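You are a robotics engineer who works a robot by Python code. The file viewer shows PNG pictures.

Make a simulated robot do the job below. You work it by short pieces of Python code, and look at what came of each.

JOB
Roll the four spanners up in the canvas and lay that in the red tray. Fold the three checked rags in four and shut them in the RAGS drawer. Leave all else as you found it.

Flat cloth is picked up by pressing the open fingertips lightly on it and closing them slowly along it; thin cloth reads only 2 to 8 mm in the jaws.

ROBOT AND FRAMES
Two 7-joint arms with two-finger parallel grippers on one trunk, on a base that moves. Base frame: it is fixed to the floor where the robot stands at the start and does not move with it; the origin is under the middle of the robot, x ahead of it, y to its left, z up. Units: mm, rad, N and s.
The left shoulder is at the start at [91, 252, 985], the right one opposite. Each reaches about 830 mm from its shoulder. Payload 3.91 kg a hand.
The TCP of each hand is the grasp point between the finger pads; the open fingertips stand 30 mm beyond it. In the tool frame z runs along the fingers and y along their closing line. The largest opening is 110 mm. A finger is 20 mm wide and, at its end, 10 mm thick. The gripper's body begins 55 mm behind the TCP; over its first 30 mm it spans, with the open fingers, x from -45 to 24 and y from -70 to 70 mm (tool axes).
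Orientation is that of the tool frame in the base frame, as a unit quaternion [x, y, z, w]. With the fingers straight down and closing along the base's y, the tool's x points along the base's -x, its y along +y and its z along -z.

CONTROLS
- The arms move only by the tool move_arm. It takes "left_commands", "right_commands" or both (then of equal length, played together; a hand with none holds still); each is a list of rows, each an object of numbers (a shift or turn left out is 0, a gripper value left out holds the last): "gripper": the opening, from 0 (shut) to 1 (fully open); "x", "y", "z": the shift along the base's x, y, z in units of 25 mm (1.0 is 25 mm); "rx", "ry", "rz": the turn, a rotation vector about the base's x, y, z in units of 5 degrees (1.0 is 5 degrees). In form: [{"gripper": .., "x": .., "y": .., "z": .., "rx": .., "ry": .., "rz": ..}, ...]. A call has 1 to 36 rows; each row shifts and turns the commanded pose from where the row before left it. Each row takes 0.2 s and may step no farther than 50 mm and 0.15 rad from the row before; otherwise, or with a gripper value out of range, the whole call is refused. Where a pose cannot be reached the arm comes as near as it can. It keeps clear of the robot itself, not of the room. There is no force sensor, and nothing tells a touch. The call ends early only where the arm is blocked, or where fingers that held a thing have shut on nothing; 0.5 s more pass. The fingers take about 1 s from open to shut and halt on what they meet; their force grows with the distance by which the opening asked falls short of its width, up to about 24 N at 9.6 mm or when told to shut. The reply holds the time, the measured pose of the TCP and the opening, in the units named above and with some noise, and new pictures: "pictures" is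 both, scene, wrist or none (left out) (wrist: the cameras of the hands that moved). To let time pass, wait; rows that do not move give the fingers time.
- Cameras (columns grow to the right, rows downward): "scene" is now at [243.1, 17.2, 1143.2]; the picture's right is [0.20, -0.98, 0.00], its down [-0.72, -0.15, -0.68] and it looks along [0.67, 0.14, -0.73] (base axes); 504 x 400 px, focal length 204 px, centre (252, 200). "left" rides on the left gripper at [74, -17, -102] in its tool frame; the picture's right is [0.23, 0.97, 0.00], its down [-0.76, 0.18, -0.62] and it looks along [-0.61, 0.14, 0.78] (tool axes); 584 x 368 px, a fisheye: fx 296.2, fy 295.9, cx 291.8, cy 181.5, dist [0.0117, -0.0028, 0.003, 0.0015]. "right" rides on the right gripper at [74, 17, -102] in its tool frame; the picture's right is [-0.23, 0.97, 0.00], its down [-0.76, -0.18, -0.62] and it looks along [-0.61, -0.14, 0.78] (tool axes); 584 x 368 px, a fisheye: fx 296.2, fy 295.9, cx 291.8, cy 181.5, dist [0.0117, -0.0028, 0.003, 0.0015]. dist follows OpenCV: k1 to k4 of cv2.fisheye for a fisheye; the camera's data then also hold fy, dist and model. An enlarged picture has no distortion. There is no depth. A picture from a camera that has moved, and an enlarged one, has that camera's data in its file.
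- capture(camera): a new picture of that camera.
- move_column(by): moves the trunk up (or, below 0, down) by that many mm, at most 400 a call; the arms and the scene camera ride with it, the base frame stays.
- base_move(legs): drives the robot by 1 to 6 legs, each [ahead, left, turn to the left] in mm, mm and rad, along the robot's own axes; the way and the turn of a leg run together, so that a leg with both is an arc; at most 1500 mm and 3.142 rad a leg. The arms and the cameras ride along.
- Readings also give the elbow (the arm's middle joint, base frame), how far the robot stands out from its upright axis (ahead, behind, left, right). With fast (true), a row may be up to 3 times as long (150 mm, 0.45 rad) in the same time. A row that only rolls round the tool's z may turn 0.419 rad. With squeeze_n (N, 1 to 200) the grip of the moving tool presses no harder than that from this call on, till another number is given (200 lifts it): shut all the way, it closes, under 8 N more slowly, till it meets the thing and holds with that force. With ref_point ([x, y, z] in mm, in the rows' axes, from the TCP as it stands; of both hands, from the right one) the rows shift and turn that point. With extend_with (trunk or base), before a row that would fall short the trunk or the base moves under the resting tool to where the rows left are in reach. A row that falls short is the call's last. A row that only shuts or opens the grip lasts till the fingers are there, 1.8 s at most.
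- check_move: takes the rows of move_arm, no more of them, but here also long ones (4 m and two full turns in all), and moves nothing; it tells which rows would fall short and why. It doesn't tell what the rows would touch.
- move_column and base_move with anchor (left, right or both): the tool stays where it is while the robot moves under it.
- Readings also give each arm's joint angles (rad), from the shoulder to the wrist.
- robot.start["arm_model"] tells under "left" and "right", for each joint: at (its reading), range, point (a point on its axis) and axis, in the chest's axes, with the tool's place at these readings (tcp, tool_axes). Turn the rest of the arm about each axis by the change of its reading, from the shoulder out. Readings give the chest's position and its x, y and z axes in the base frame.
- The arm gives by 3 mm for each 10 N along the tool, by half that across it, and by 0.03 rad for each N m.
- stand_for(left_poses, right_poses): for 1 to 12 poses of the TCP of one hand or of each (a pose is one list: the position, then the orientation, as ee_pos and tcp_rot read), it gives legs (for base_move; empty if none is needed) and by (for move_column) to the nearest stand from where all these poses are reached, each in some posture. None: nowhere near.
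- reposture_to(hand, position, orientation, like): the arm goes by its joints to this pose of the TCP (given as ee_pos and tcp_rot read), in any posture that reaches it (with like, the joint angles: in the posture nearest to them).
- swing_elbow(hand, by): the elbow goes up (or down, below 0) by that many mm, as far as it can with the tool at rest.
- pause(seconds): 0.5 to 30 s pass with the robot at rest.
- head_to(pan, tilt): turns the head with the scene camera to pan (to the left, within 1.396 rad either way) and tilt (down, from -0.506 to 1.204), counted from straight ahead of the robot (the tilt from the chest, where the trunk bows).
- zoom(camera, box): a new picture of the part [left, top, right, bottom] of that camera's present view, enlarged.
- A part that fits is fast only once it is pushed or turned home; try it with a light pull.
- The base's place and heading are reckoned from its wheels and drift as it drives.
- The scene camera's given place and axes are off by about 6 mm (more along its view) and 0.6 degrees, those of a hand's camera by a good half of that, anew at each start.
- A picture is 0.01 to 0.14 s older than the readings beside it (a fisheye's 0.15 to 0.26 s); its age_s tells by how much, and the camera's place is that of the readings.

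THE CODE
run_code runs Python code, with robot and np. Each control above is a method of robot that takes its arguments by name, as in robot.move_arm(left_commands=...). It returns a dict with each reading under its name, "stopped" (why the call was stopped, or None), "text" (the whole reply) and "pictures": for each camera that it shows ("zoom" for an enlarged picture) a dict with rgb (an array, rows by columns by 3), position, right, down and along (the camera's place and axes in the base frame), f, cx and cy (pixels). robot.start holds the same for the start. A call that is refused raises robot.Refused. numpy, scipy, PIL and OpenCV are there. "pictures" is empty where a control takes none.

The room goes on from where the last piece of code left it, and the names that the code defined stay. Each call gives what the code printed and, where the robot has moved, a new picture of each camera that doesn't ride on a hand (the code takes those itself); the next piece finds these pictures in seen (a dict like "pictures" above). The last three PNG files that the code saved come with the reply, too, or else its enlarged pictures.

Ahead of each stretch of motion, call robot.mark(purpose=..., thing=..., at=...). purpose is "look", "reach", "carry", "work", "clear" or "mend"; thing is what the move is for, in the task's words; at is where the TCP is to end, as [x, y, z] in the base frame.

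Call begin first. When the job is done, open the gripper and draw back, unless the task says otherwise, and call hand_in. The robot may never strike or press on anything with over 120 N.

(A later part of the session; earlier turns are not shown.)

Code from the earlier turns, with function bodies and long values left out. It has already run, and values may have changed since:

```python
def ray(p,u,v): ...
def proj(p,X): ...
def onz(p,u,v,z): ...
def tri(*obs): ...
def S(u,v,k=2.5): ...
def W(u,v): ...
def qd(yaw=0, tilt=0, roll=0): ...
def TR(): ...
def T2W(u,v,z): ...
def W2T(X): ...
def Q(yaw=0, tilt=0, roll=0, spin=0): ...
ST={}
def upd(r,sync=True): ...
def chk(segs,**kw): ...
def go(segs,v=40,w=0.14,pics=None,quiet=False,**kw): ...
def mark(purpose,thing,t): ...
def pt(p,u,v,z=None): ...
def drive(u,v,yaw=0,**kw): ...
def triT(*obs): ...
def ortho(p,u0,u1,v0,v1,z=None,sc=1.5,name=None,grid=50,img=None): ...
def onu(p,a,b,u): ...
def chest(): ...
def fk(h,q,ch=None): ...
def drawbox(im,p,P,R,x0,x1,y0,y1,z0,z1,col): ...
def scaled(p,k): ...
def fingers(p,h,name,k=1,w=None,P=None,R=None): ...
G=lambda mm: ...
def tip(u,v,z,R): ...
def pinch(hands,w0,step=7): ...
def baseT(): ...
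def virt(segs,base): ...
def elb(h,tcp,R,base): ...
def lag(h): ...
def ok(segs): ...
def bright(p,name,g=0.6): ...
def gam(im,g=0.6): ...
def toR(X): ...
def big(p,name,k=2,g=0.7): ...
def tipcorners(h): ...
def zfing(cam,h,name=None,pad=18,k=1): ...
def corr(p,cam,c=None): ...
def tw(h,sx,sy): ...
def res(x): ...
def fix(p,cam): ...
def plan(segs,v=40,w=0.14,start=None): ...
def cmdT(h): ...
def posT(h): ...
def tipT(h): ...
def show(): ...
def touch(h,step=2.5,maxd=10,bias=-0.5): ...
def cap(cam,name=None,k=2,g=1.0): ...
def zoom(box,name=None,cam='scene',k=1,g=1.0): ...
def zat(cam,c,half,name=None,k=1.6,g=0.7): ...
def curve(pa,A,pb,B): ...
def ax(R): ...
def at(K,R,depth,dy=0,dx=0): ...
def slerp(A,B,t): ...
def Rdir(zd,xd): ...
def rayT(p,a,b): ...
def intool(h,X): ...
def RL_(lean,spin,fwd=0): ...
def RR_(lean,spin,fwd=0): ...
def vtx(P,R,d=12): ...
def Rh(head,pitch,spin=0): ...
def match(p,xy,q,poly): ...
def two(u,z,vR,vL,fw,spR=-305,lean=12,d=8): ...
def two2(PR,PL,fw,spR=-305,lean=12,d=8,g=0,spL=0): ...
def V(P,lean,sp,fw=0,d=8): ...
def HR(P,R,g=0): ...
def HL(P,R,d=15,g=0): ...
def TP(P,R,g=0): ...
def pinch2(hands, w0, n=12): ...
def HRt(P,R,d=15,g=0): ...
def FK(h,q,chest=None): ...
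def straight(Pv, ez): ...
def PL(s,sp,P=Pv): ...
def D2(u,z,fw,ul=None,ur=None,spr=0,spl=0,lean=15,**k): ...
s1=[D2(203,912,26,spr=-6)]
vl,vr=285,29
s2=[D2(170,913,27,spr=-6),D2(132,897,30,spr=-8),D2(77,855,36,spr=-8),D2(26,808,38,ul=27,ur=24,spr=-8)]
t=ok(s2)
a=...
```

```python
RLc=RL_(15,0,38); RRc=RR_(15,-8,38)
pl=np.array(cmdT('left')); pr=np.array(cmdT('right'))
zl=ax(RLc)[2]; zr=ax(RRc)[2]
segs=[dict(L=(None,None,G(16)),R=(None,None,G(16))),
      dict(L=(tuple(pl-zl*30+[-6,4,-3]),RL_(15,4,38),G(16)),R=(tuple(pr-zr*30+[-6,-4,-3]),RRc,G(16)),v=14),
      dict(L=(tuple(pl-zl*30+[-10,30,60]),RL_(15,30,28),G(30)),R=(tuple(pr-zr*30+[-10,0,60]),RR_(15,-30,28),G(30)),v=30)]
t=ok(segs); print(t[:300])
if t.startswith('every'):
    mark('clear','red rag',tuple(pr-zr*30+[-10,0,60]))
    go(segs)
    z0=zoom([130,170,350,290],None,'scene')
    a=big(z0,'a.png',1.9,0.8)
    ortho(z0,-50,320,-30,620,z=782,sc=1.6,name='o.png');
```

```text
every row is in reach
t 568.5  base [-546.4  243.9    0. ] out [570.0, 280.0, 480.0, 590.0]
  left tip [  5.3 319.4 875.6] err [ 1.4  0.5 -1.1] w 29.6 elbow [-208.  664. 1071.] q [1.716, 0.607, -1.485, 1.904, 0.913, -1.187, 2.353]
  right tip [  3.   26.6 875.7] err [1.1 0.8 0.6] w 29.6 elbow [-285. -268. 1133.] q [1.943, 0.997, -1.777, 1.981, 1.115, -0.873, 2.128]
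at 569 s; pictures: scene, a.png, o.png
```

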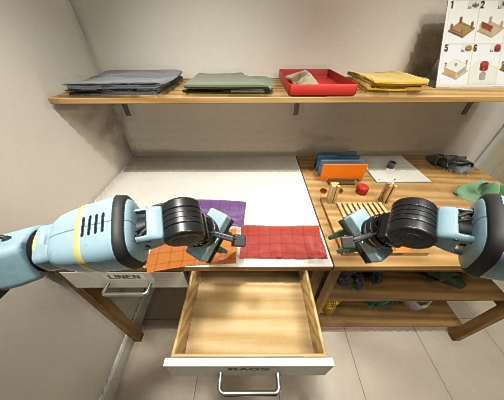

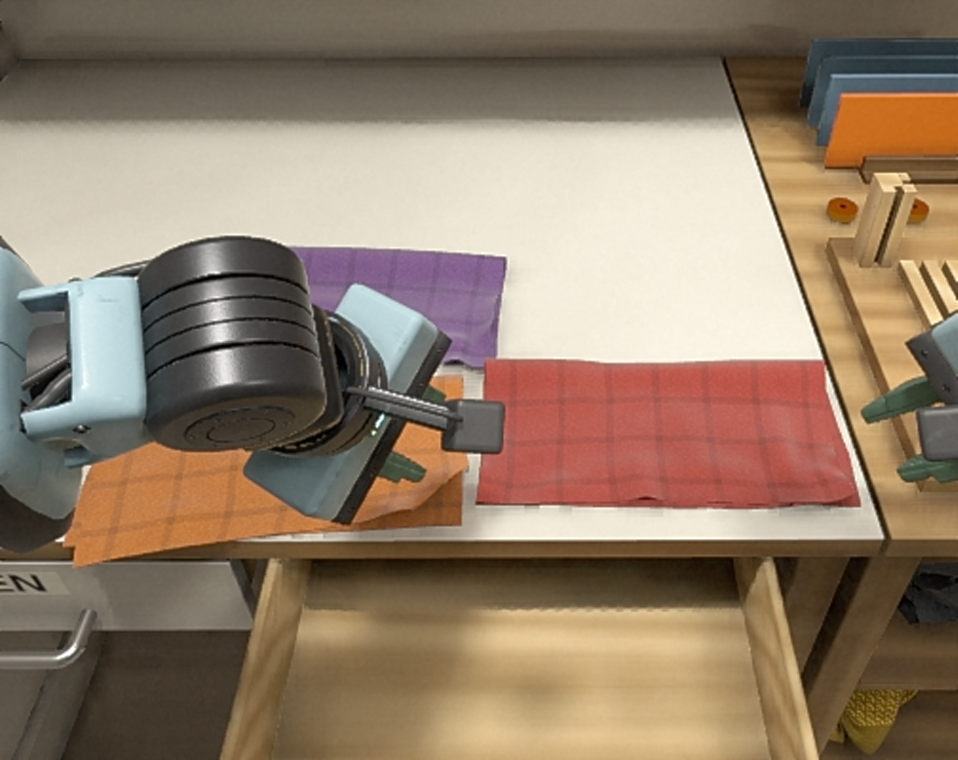

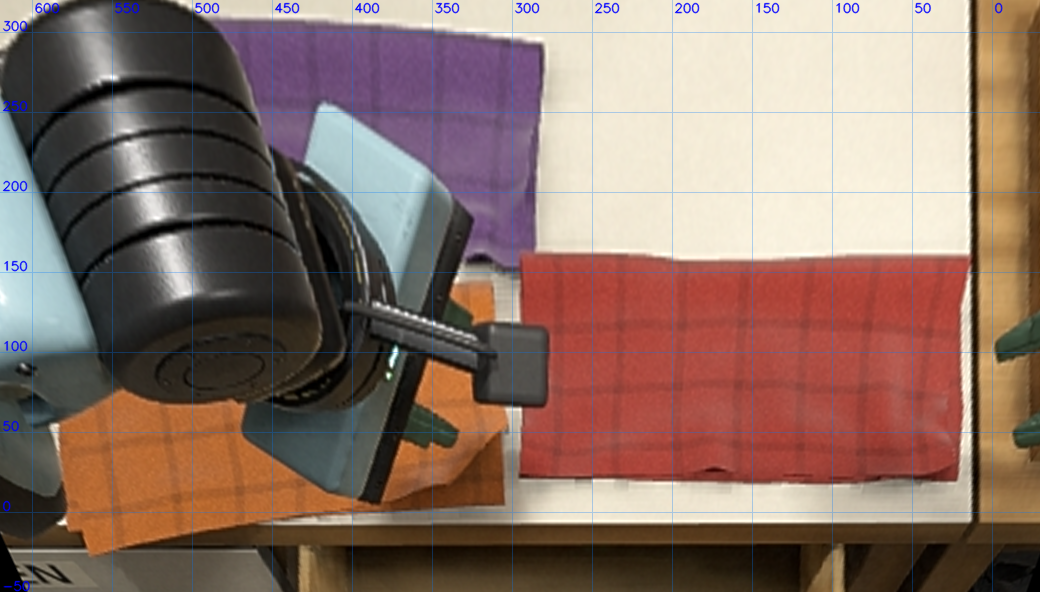

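```python
print(ST['trunk travel left (down, up)'])
Rr=RR_(0,-90,0); print(ax(Rr).round(2))
sA=[dict(R=TP((90,157,830),RR_(0,-90,0),1)),dict(R=TP((90,157,782),RR_(0,-90,0),1)),dict(R=TP((110,157,782),RR_(0,-180,0),1))]
print(ok(sA)[:600])
for sy in (10,15):
    sB=[dict(L=TP((60,300,860),RL_(sy,100,0),G(70)),R=TP((60,60,860),RR_(sy,-100,0),G(70))),
        dict(L=TP((60,205,820),RL_(sy,180,0),G(70)),R=TP((60,110,820),RR_(sy,-180,0),G(70))),
        dict(L=TP((105,205,783),RL_(sy,180,0),G(70)),R=TP((105,110,783),RR_(sy,-180,0),G(70)))]
    print(sy,ok(sB)[:600])
```

```text
[-415.0, 99.0]
[[-1.  0.  0.]
 [ 0.  1.  0.]
 [ 0.  0. -1.]]
every row is in reach
10 left hand would fall short: row 5 (row 5: the arm is stretched; short by 26.0 mm and 0.0 rad; the last pose is in reach with the trunk moved by -50.0 mm; with extend_with the robot looks for a place from which the rows are in reach)
15 left hand would fall short: row 5 (row 5: the arm is stretched; short by 18.0 mm and 0.0 rad; the last pose is in reach with the trunk moved by -50.0 mm; with extend_with the robot looks for a place from which the rows are in reach)
at 569 s; pictures: scene
```

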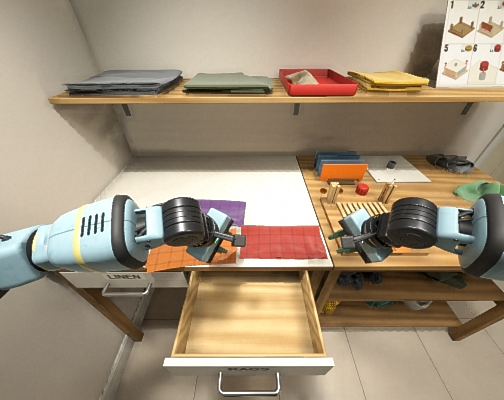

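```python
z0=zoom([150,250,350,400],None,'scene')
a=big(z0,'a.png',1.9,0.8)
ortho(z0,-300,30,50,480,z=745,sc=2,name='o.png');
```

```text
at 569 s; pictures: a.png, o.png
```

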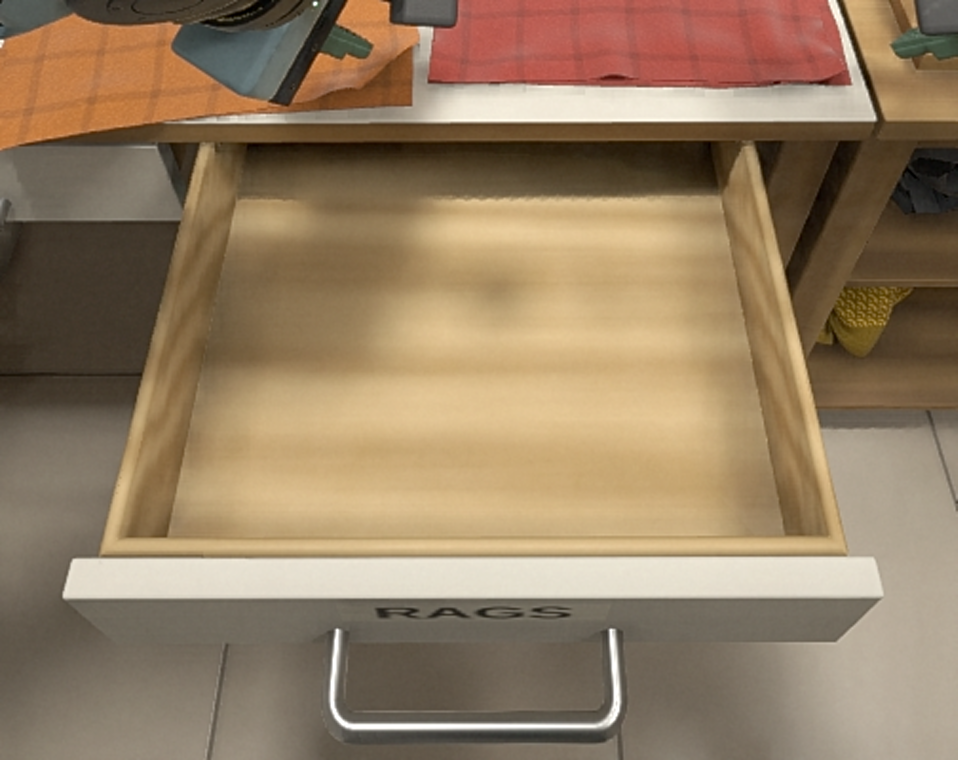

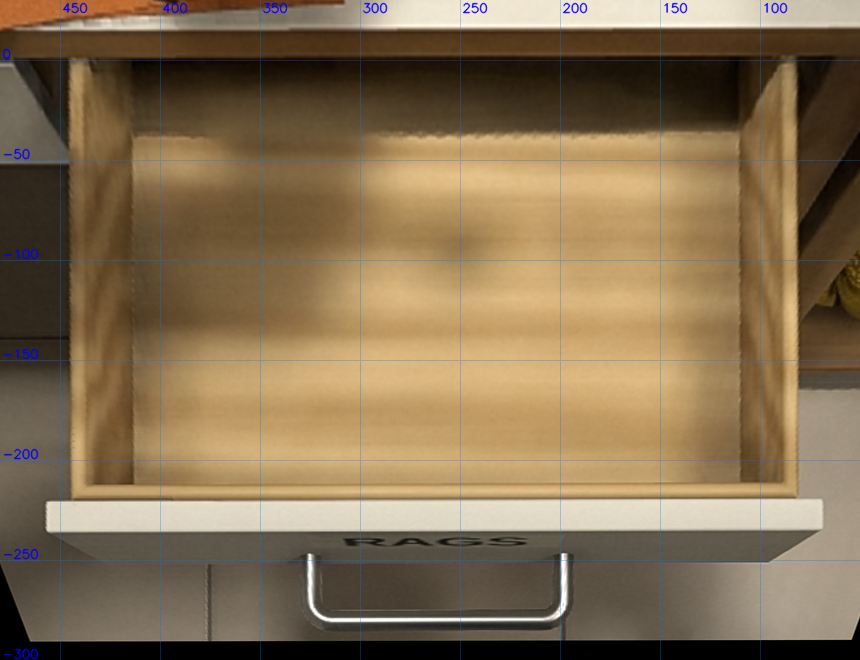

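```python
mark('reach','red rag: middle of the strip',tip(90,157,782,RR_(0,-90,0)))
r=robot.move_column(by=-100,anchor='both'); upd(r,False); print(r['stopped'], ST['chest position']); show()
sA=[dict(L=TP((30,340,880),RL_(12,100,10),G(60)),R=TP((80,145,825),RR_(2,-85,3),G(105))),dict(R=TP((90,157,790),RR_(0,-90,0),1),v=15)]
t=ok(sA+[dict(R=TP((110,157,782),RR_(0,-180,0),1))]); print(t[:400])
if t.startswith('every'):
    go(sA,v=30)
    c=cap('right','c.png',1.6,0.8)
    z0=zoom([130,130,380,300],None,'scene'); a=big(z0,'a.png',1.9,0.8)
```

```text
None [202.3, 120.1, 1064.3]
t 570.5  base [-546.4  243.9    0. ] out [570.0, 310.0, 490.0, 600.0]
  left tip [  5.4 319.6 877.3] err [1.5 0.8 0.6] w 29.6 elbow [-182.  668. 1015.] q [1.984, 0.621, -1.351, 2.014, 1.093, -1.377, 2.368]
  right tip [  3.2  26.7 876.8] err [1.2 1.  1.7] w 29.6 elbow [-283. -281. 1067.] q [2.227, 1.061, -1.646, 2.094, 1.316, -1.075, 2.089]
every row is in reach
t 573.4  base [-546.4  243.9    0. ] out [690.0, 310.0, 470.0, 370.0]
  left tip [ 31.7 340.  878.9] err [ 1.7  0.  -1.1] w 59.5 elbow [-168.  646. 1048.] q [2.112, 0.546, -1.415, 1.658, 1.492, -1.447, 0.923]
  right tip [ 91.1 158.5 790.4] err [1.1 1.6 0.4] w 108.1 elbow [-138.  -48. 1049.] q [2.147, 0.216, -1.738, 1.056, 1.656, -1.429, 0.836]
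at 573 s; pictures: scene, c.png, a.png
```

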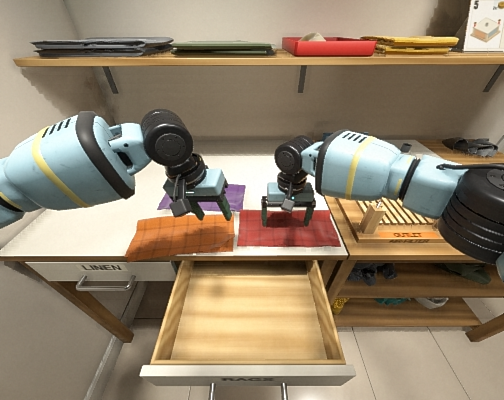

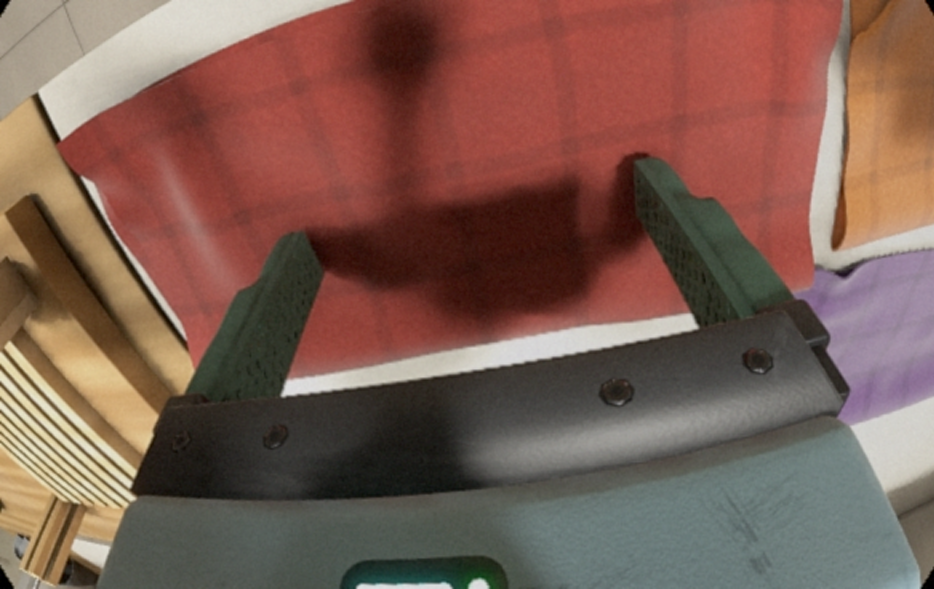

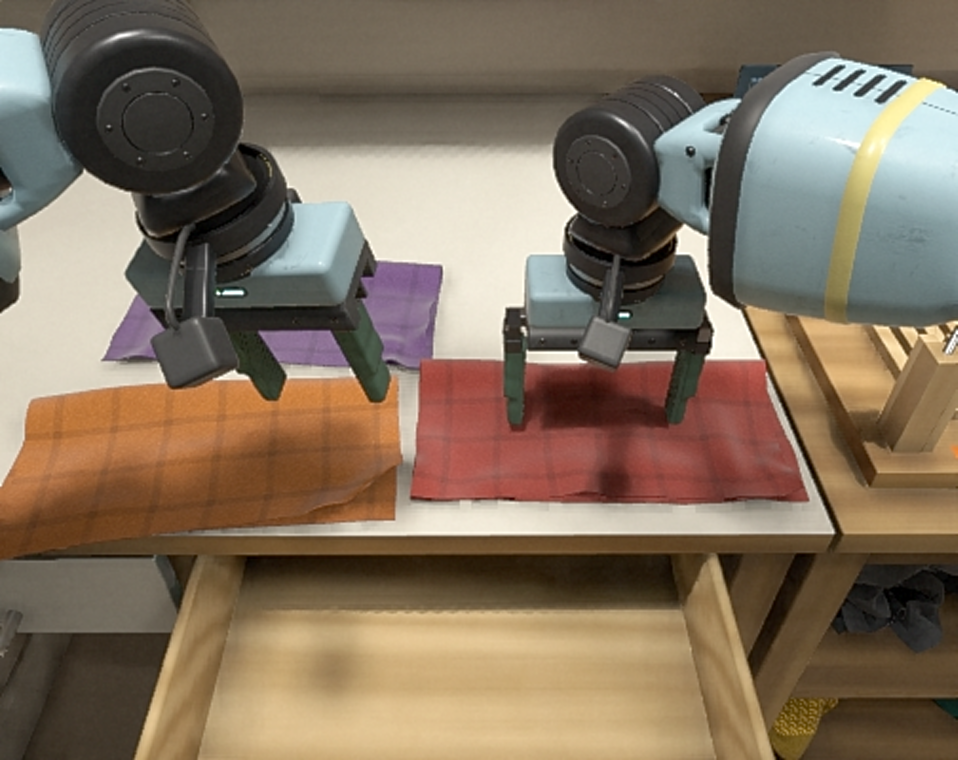

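```python
go([dict(R=TP((90,157,782),RR_(0,-90,0),1),n=2)],quiet=True); print(tipT('right').round(1),round(lag('right'),1))
if lag('right')<1.4:
    go([dict(R=TP((90,157,780.5),RR_(0,-90,0),1),n=1)],quiet=True); print(tipT('right').round(1),round(lag('right'),1))
c=cap('right','c.png',1.6,0.8)
```

```text
[ 91.2 158.2 783. ] 1.0
[ 91.3 158.1 782.8] 2.3
at 574 s; pictures: scene, c.png
```

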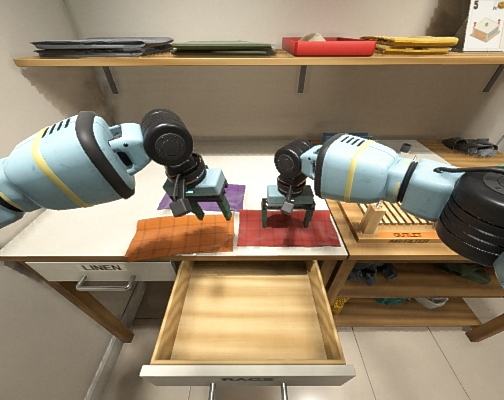

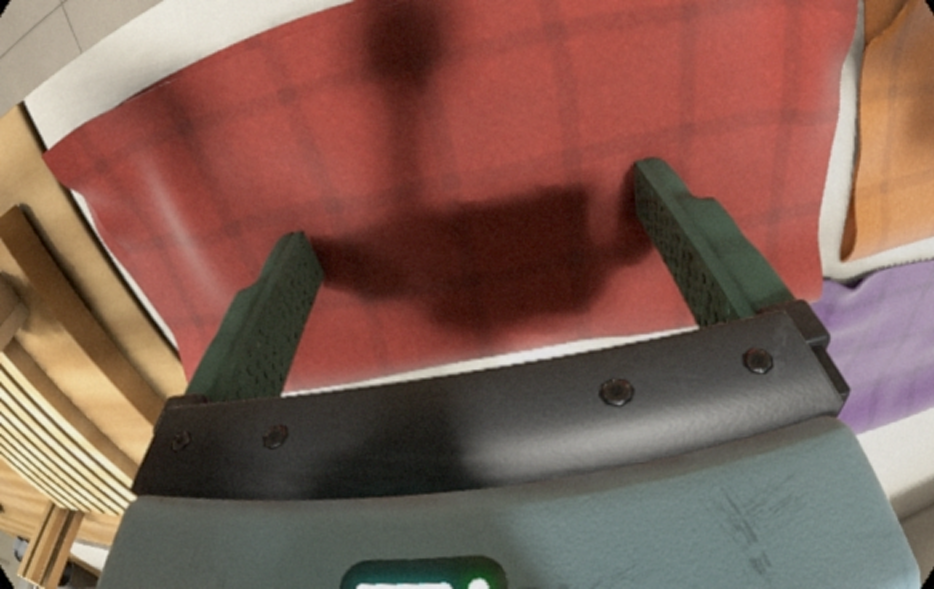

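```python
mark('work','red rag: turn the strip for the second fold',tip(112,157,781,RR_(0,-180,0)))
go([dict(R=TP((95,148,780.8),RR_(0,-102,0),1)),dict(R=TP((102,148,780.8),RR_(0,-125,0),1))],v=10,w=0.09); print(round(lag('right'),1))
c=cap('right','c.png',1.6,0.8)
z0=zoom([190,160,380,290],None,'scene'); a=big(z0,'a.png',1.9,0.8)
```

```text
t 576.3  base [-546.4  243.9    0. ] out [700.0, 310.0, 470.0, 360.0]
  left tip [ 31.5 340.1 879.3] err [ 1.4  0.1 -0.7] w 59.5 elbow [-168.  646. 1048.] q [2.112, 0.546, -1.415, 1.658, 1.492, -1.445, 0.923]
  right tip [103.5 149.8 782.8] err [1.4 1.7 2. ] w 108.1 elbow [-139.  -45. 1041.] q [2.122, 0.204, -1.724, 0.986, 1.641, -1.422, 0.168]
2.0
at 576 s; pictures: scene, c.png, a.png
```

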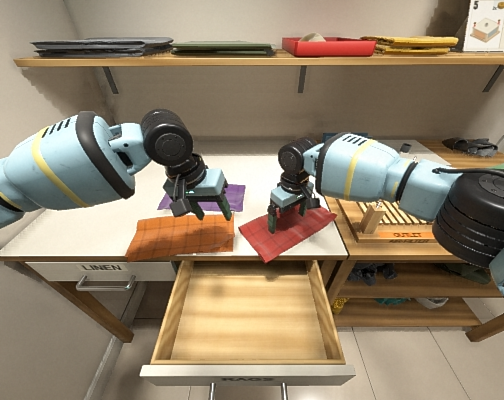

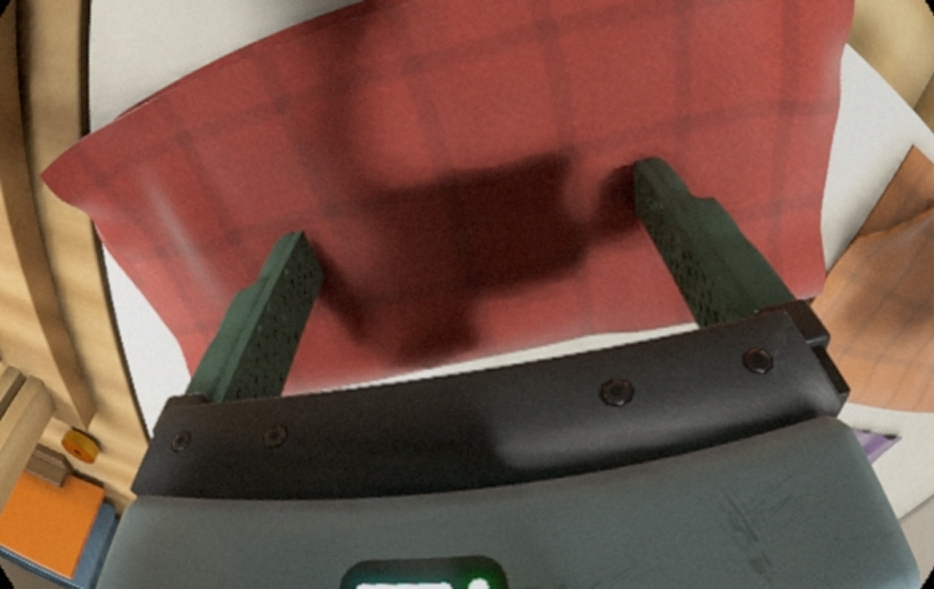

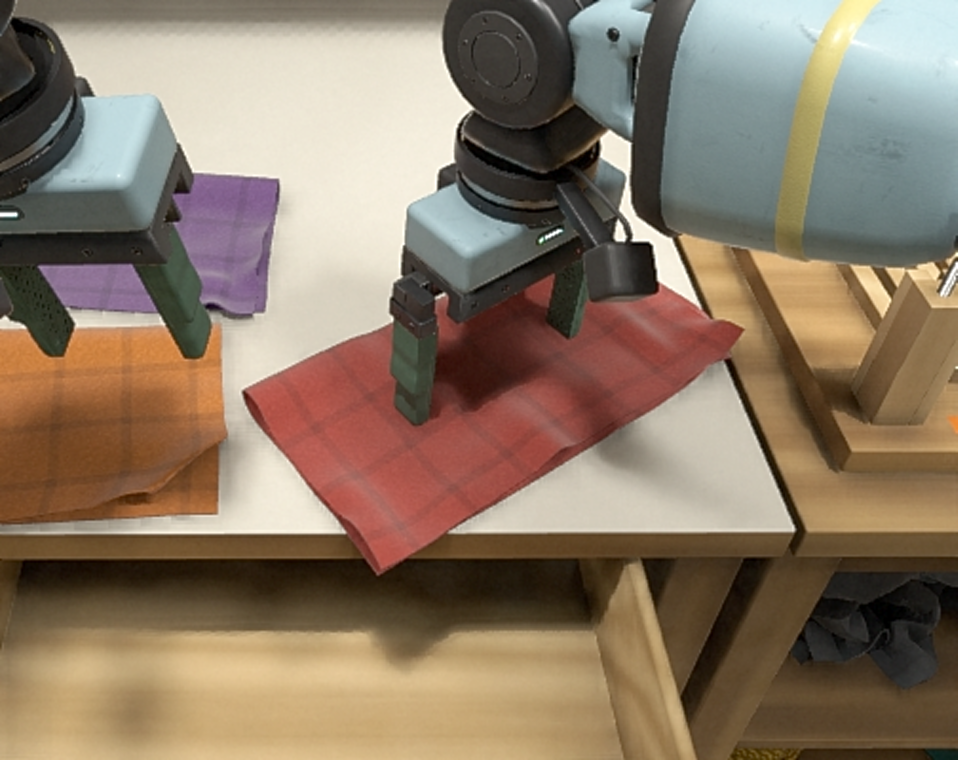

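```python
s=[dict(R=TP((110,158,780.8),RR_(0,-152,0),1)),dict(R=TP((114,174,780.8),RR_(0,-180,0),1))]
t=ok(s); print(t[:300])
if t.startswith('every'):
    go(s,v=10,w=0.11); print(round(lag('right'),1))
    c=cap('right','c.png',1.6,0.8)
    z0=zoom([190,160,380,290],None,'scene'); a=big(z0,'a.png',1.9,0.8)
    ortho(z0,-60,300,50,330,z=782,sc=2.2,name='o.png');
```

```text
every row is in reach
t 578.7  base [-546.4  243.9    0. ] out [730.0, 310.0, 470.0, 320.0]
  left tip [ 31.6 340.1 879.3] err [ 1.5  0.1 -0.7] w 59.5 elbow [-168.  646. 1048.] q [2.112, 0.546, -1.414, 1.658, 1.494, -1.447, 0.923]
  right tip [115.7 175.8 783. ] err [1.6 1.9 2.2] w 108.1 elbow [-136.   -6. 1035.] q [2.101, 0.089, -1.691, 0.815, 1.623, -1.452, -0.845]
2.2
at 579 s; pictures: scene, c.png, a.png, o.png
```

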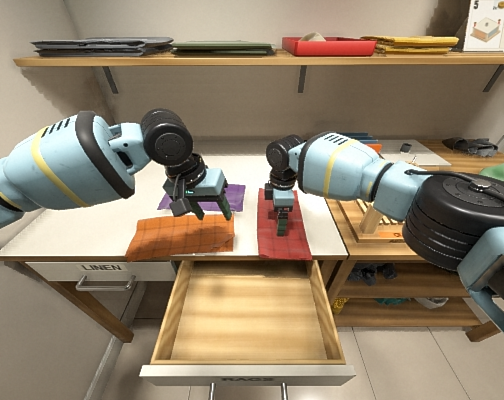

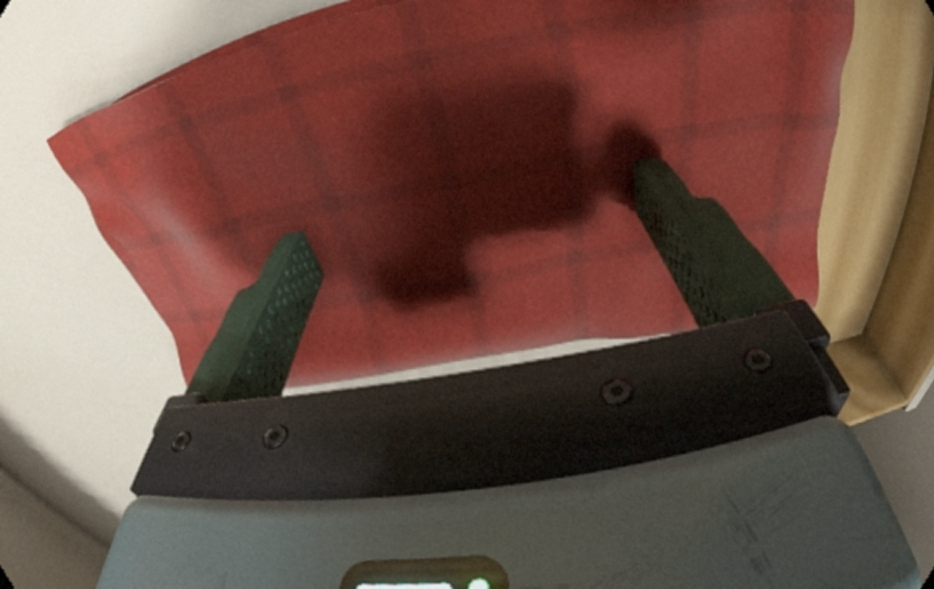

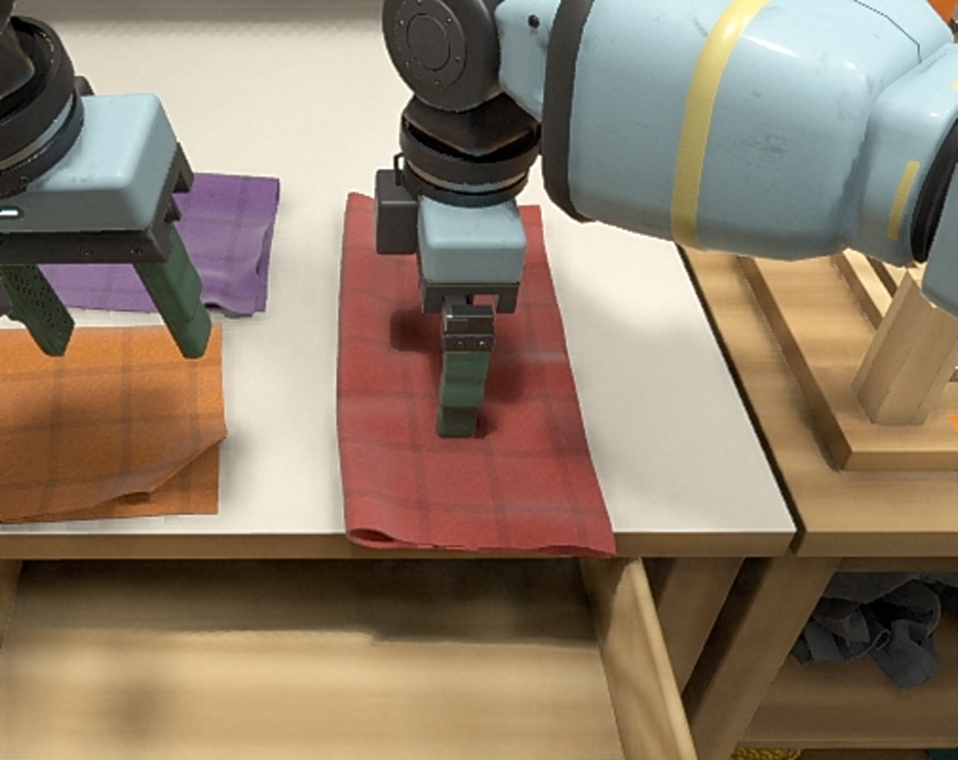

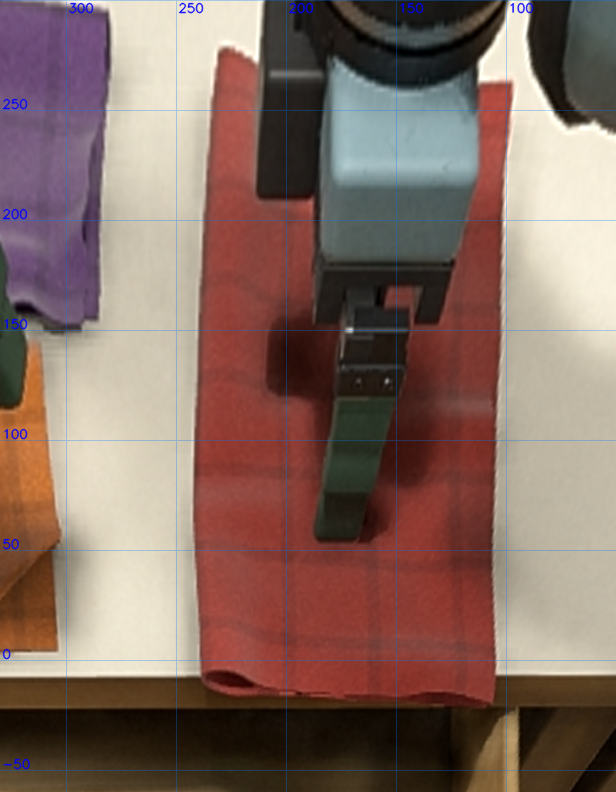

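```python
SY=10
def P2(u,z,vl,vr,g,fw=0,sy=None,ul=None,ur=None,zl=None,zr=None,**k):
    sy=SY if sy is None else sy
    return dict(L=TP((u if ul is None else ul,vl,z if zl is None else zl),RL_(sy,180,fw),g),R=TP((u if ur is None else ur,vr,z if zr is None else zr),RR_(sy,-180,fw),g),**k)
s=[dict(R=TP((115,172,802),RR_(1,-180,0),1),L=TP((45,325,868),RL_(12,118,8),G(62))),
   dict(R=TP((119,126,808),RR_(SY,-180,0),G(72)),L=TP((95,262,835),RL_(11,160,3),G(70))),
   P2(119,800,215,126,G(72))]
rest=[P2(119,783,215,126,G(72)),P2(110,930,215,126,0),P2(-25,925,218,129,0),P2(-25,790,218,129,0),P2(-150,672,218,129,0),P2(-180,690,218,129,G(30))]
t=ok(s); print(t[:400]); print(ok(s+rest)[:600])
```

```text
every row is in reach
every row is in reach
at 579 s; pictures: scene
```

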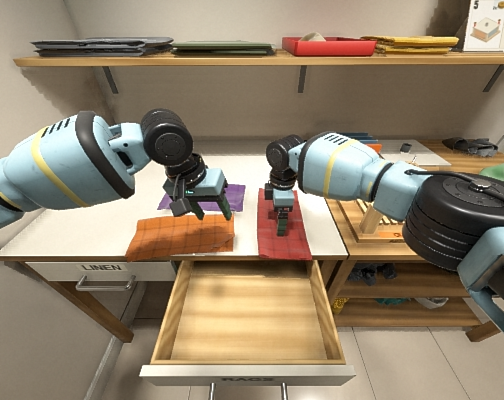

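```python
mark('reach','red rag: both ends of its middle line',tip(119,126,783,RR_(SY,-180,0)))
go(s,v=28)
z0=zoom([190,130,380,290],None,'scene'); a=big(z0,'a.png',1.9,0.8)
b=cap('left','b.png',1.6,0.8); c=cap('right','c.png',1.6,0.8)
```

```text
t 581.7  base [-546.4  244.     0. ] out [720.0, 310.0, 320.0, 390.0]
  left tip [120.5 215.7 799. ] err [ 1.5  0.7 -1. ] w 71.5 elbow [-149.  404. 1028.] q [2.053, -0.199, -1.445, 0.405, 1.548, -1.449, -0.979]
  right tip [120.4 128.  799.8] err [ 1.4  2.1 -0.1] w 72.2 elbow [-144.  -75. 1035.] q [2.093, 0.298, -1.607, 0.956, 1.698, -1.396, -0.929]
at 582 s; pictures: scene, a.png, b.png, c.png
```

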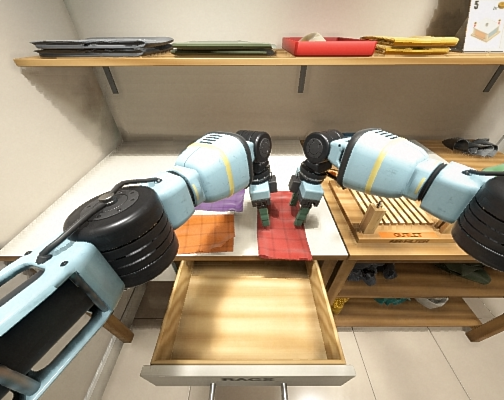

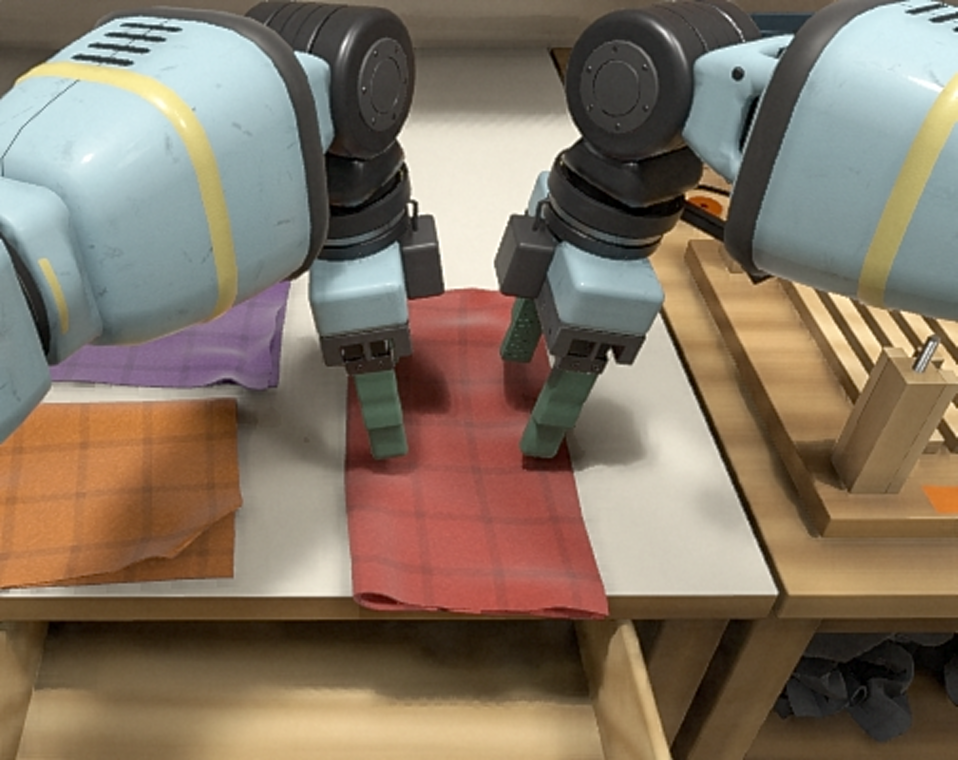

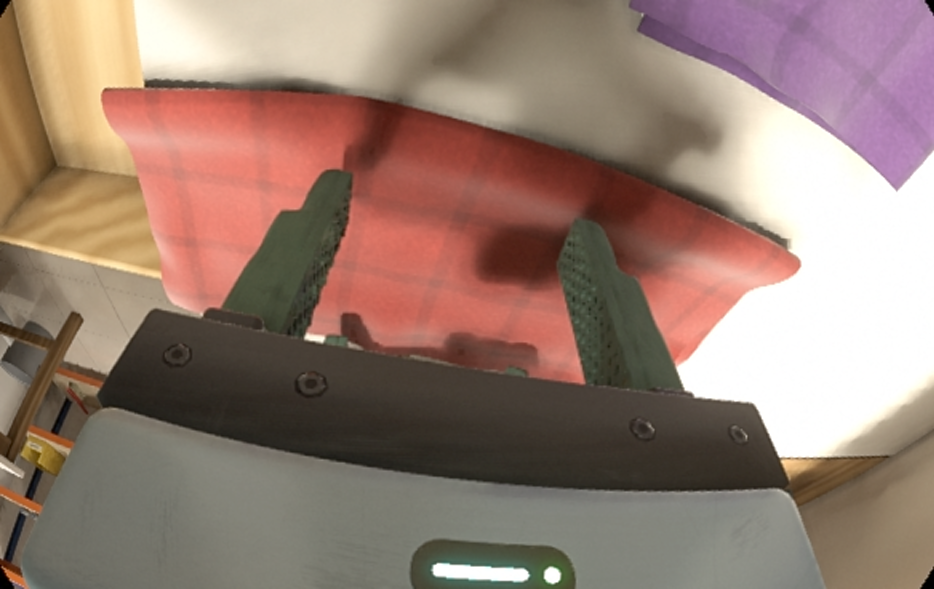

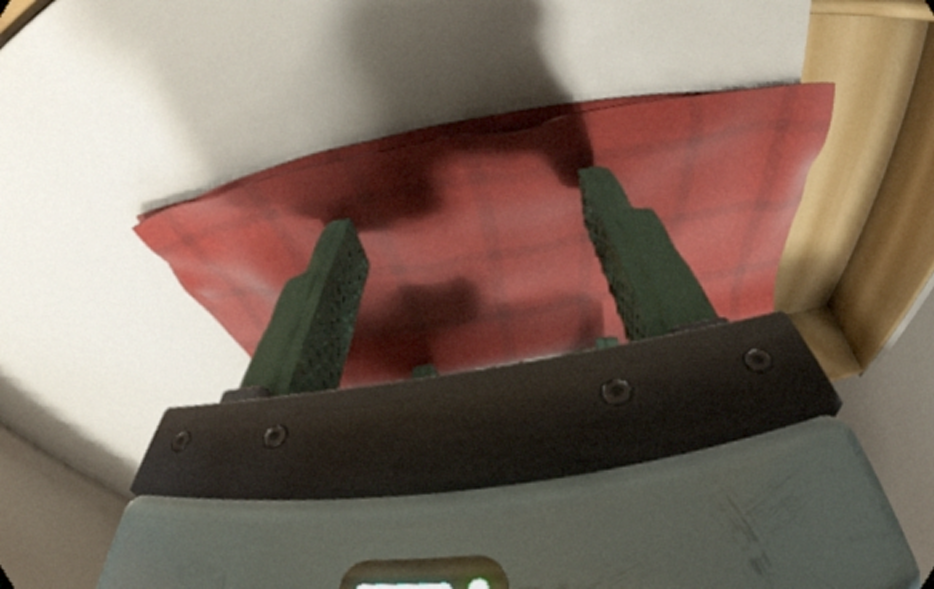

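```python
print('L',pt(b,103,92,786),pt(b,797,260,788),pt(b,450,115,785))
print('R',pt(c,834,84,781),pt(c,137,218,782),pt(c,470,118,781),pt(c,470,136,783))
```

```text
L [-17.6 237.4 786. ] [265.5 228.5 788. ] [109.6 245.  785. ]
R [-22.8 107.2 781. ] [252.7 100.9 782. ] [113.2 102.4 781. ] [114.5 107.7 783. ]
at 582 s; pictures: none, as the robot has not moved
```

```python
go([P2(0,0,218,124,G(72),ul=120,ur=115,zl=784.5,zr=783.5,n=3)],quiet=True)
print(tipT('left').round(1),round(lag('left'),1),tipT('right').round(1),round(lag('right'),1))
```

```text
[121.4 218.3 783.5] -1.0 [116.8 125.8 785.1] 1.7
at 583 s; pictures: scene
```

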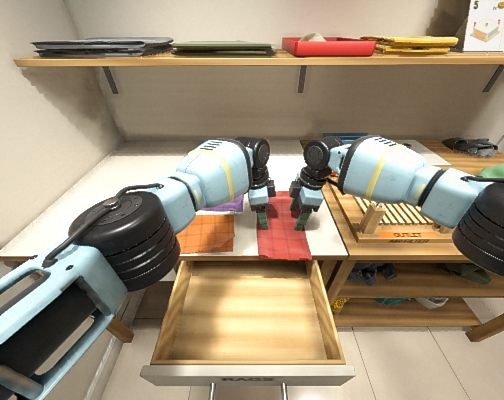

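```python
zl=784.5
for i in range(3):
    zl-=2.2
    go([P2(0,0,218,124,G(72),ul=120,ur=115,zl=zl,zr=783.0,n=1)],quiet=True)
    print(zl,tipT('left').round(1),round(lag('left'),1),tipT('right').round(1),round(lag('right'),1))
    if lag('left')>0.4: break
b=cap('left','b.png',1.6,0.8); c=cap('right','c.png',1.6,0.8)
```

```text
782.3 [121.5 218.4 783.1] 0.8 [116.8 125.7 785. ] 2.1
at 583 s; pictures: scene, b.png, c.png
```

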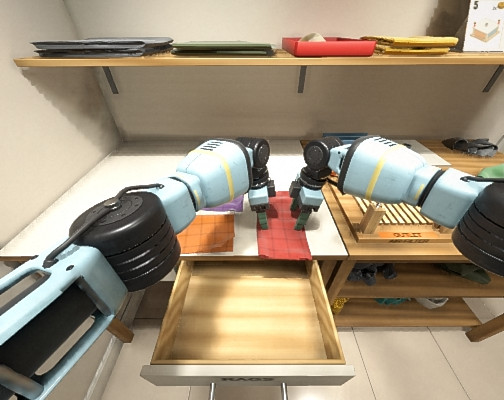

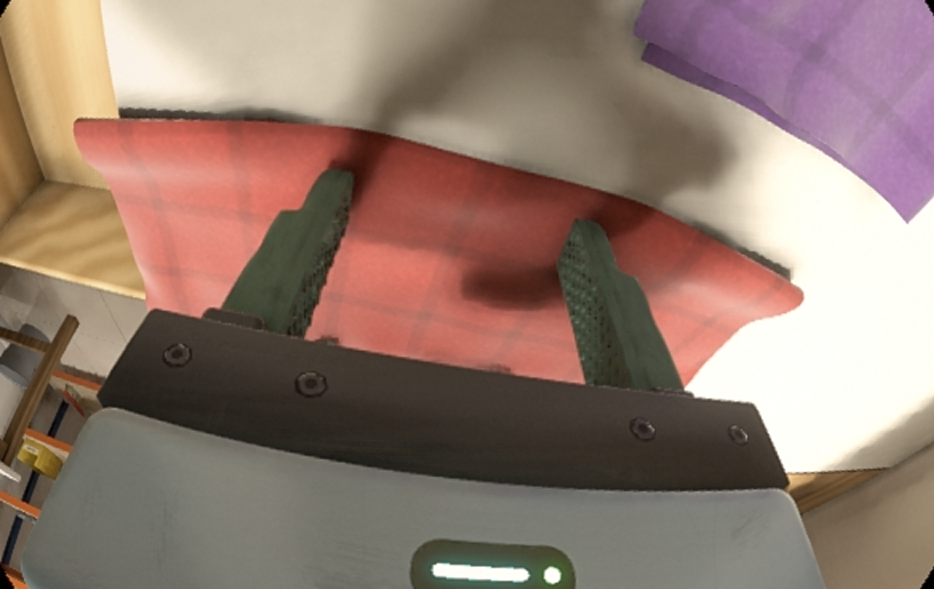

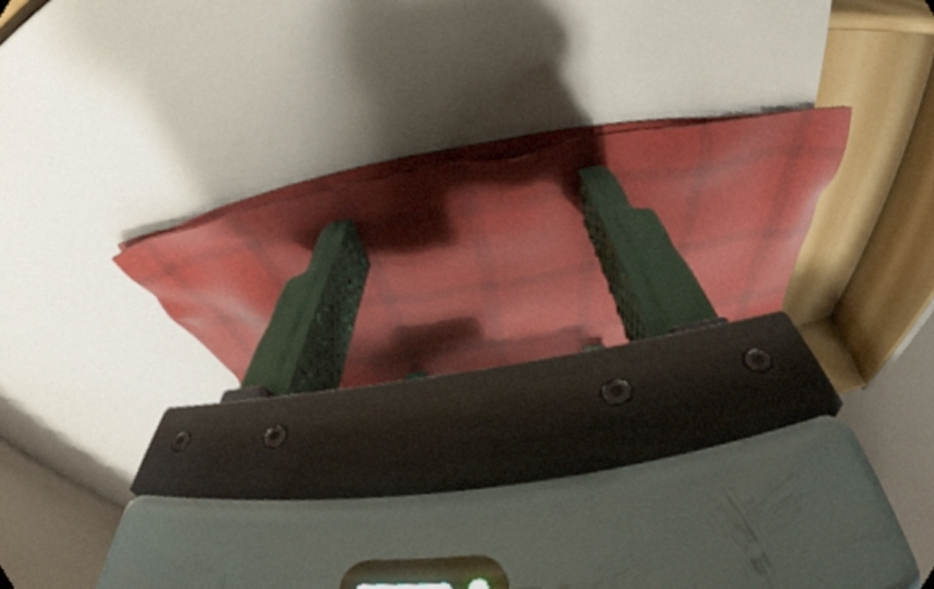

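```python
mark('work','red rag: pinch up its middle line',tip(115,124,783,RR_(SY,-180,0)))
go([dict(L=(None,None,G(30)),R=(None,None,G(30)),n=3)])
b=cap('left','b.png',1.6,0.8); c=cap('right','c.png',1.6,0.8)
z0=zoom([235,180,335,275],None,'scene'); a=big(z0,'a.png',1.7,0.8)
```

```text
t 585.2  base [-546.4  243.9    0. ] out [720.0, 310.0, 320.0, 400.0]
  left tip [121.4 218.  783.1] err [1.3 0.  0.8] w 30.1 elbow [-149.  403. 1019.] q [2.026, -0.195, -1.443, 0.401, 1.531, -1.421, -0.99]
  right tip [116.1 125.6 784.8] err [1.2 1.6 1.9] w 30.1 elbow [-146.  -80. 1027.] q [2.065, 0.312, -1.606, 0.976, 1.682, -1.375, -0.922]
at 585 s; pictures: scene, b.png, c.png, a.png
```

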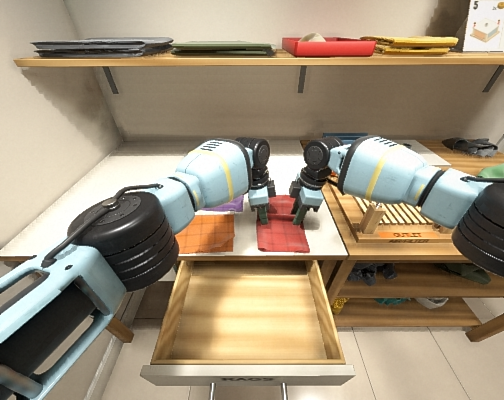

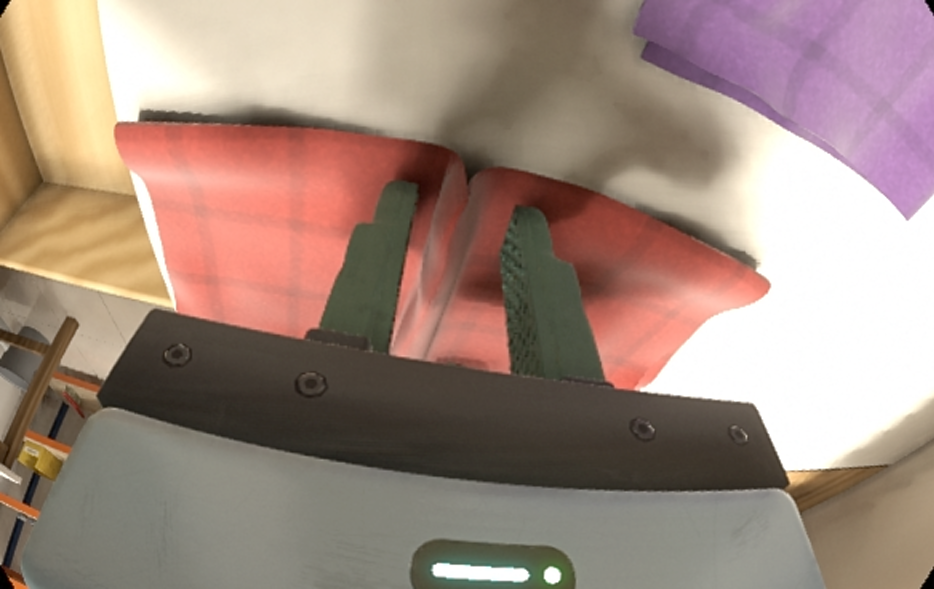

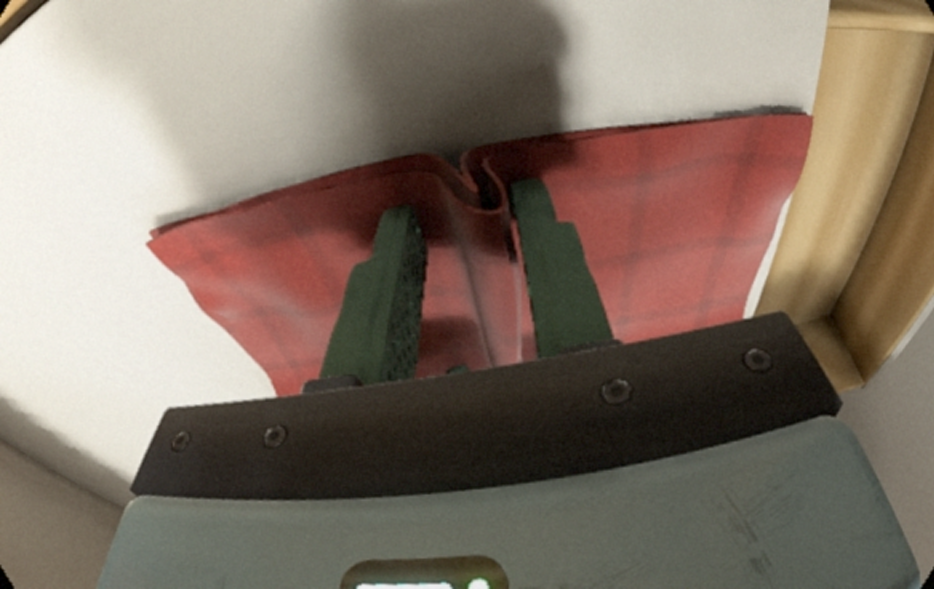

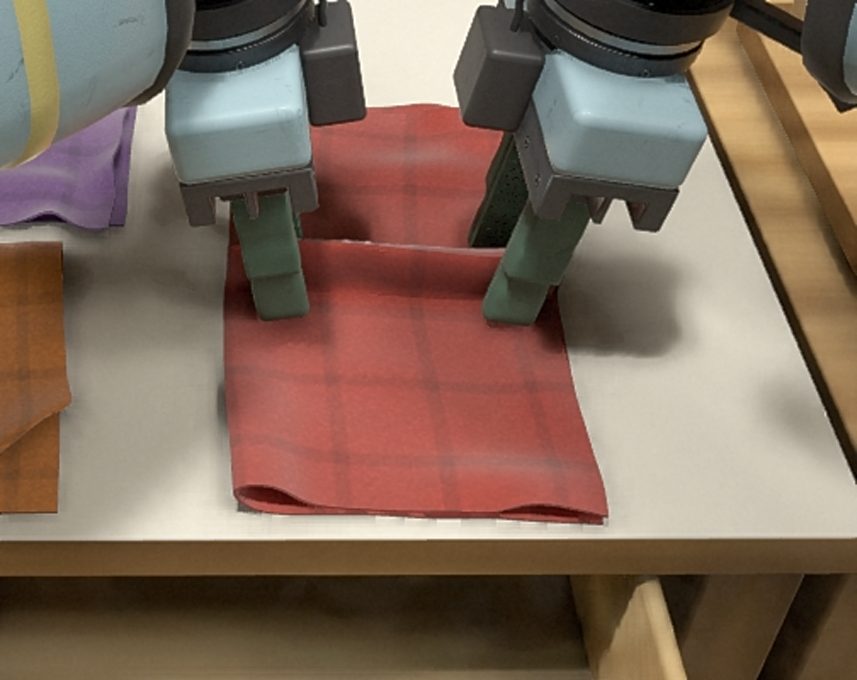

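```python
go([dict(L=(None,None,G(14)),R=(None,None,G(14)),n=1),dict(L=(None,None,0),R=(None,None,0),n=1)])
b=zoom([200,40,380,220],'b.png','left',1.3,0.8); c=zoom([200,40,380,220],'c.png','right',1.3,0.6)
z0=zoom([235,180,335,275],None,'scene'); a=big(z0,'a.png',1.7,0.8)
```

```text
t 591.0  base [-546.4  243.9    0. ] out [720.0, 310.0, 320.0, 400.0]
  left tip [121.4 218.  783. ] err [1.2 0.  0.7] w 5.6 elbow [-149.  405. 1019.] q [2.026, -0.192, -1.443, 0.407, 1.529, -1.421, -0.983]
  right tip [116.1 125.6 785. ] err [1.1 1.6 2. ] w 7.7 elbow [-145.  -81. 1027.] q [2.065, 0.314, -1.606, 0.981, 1.681, -1.374, -0.918]
at 591 s; pictures: scene, b.png, c.png, a.png
```

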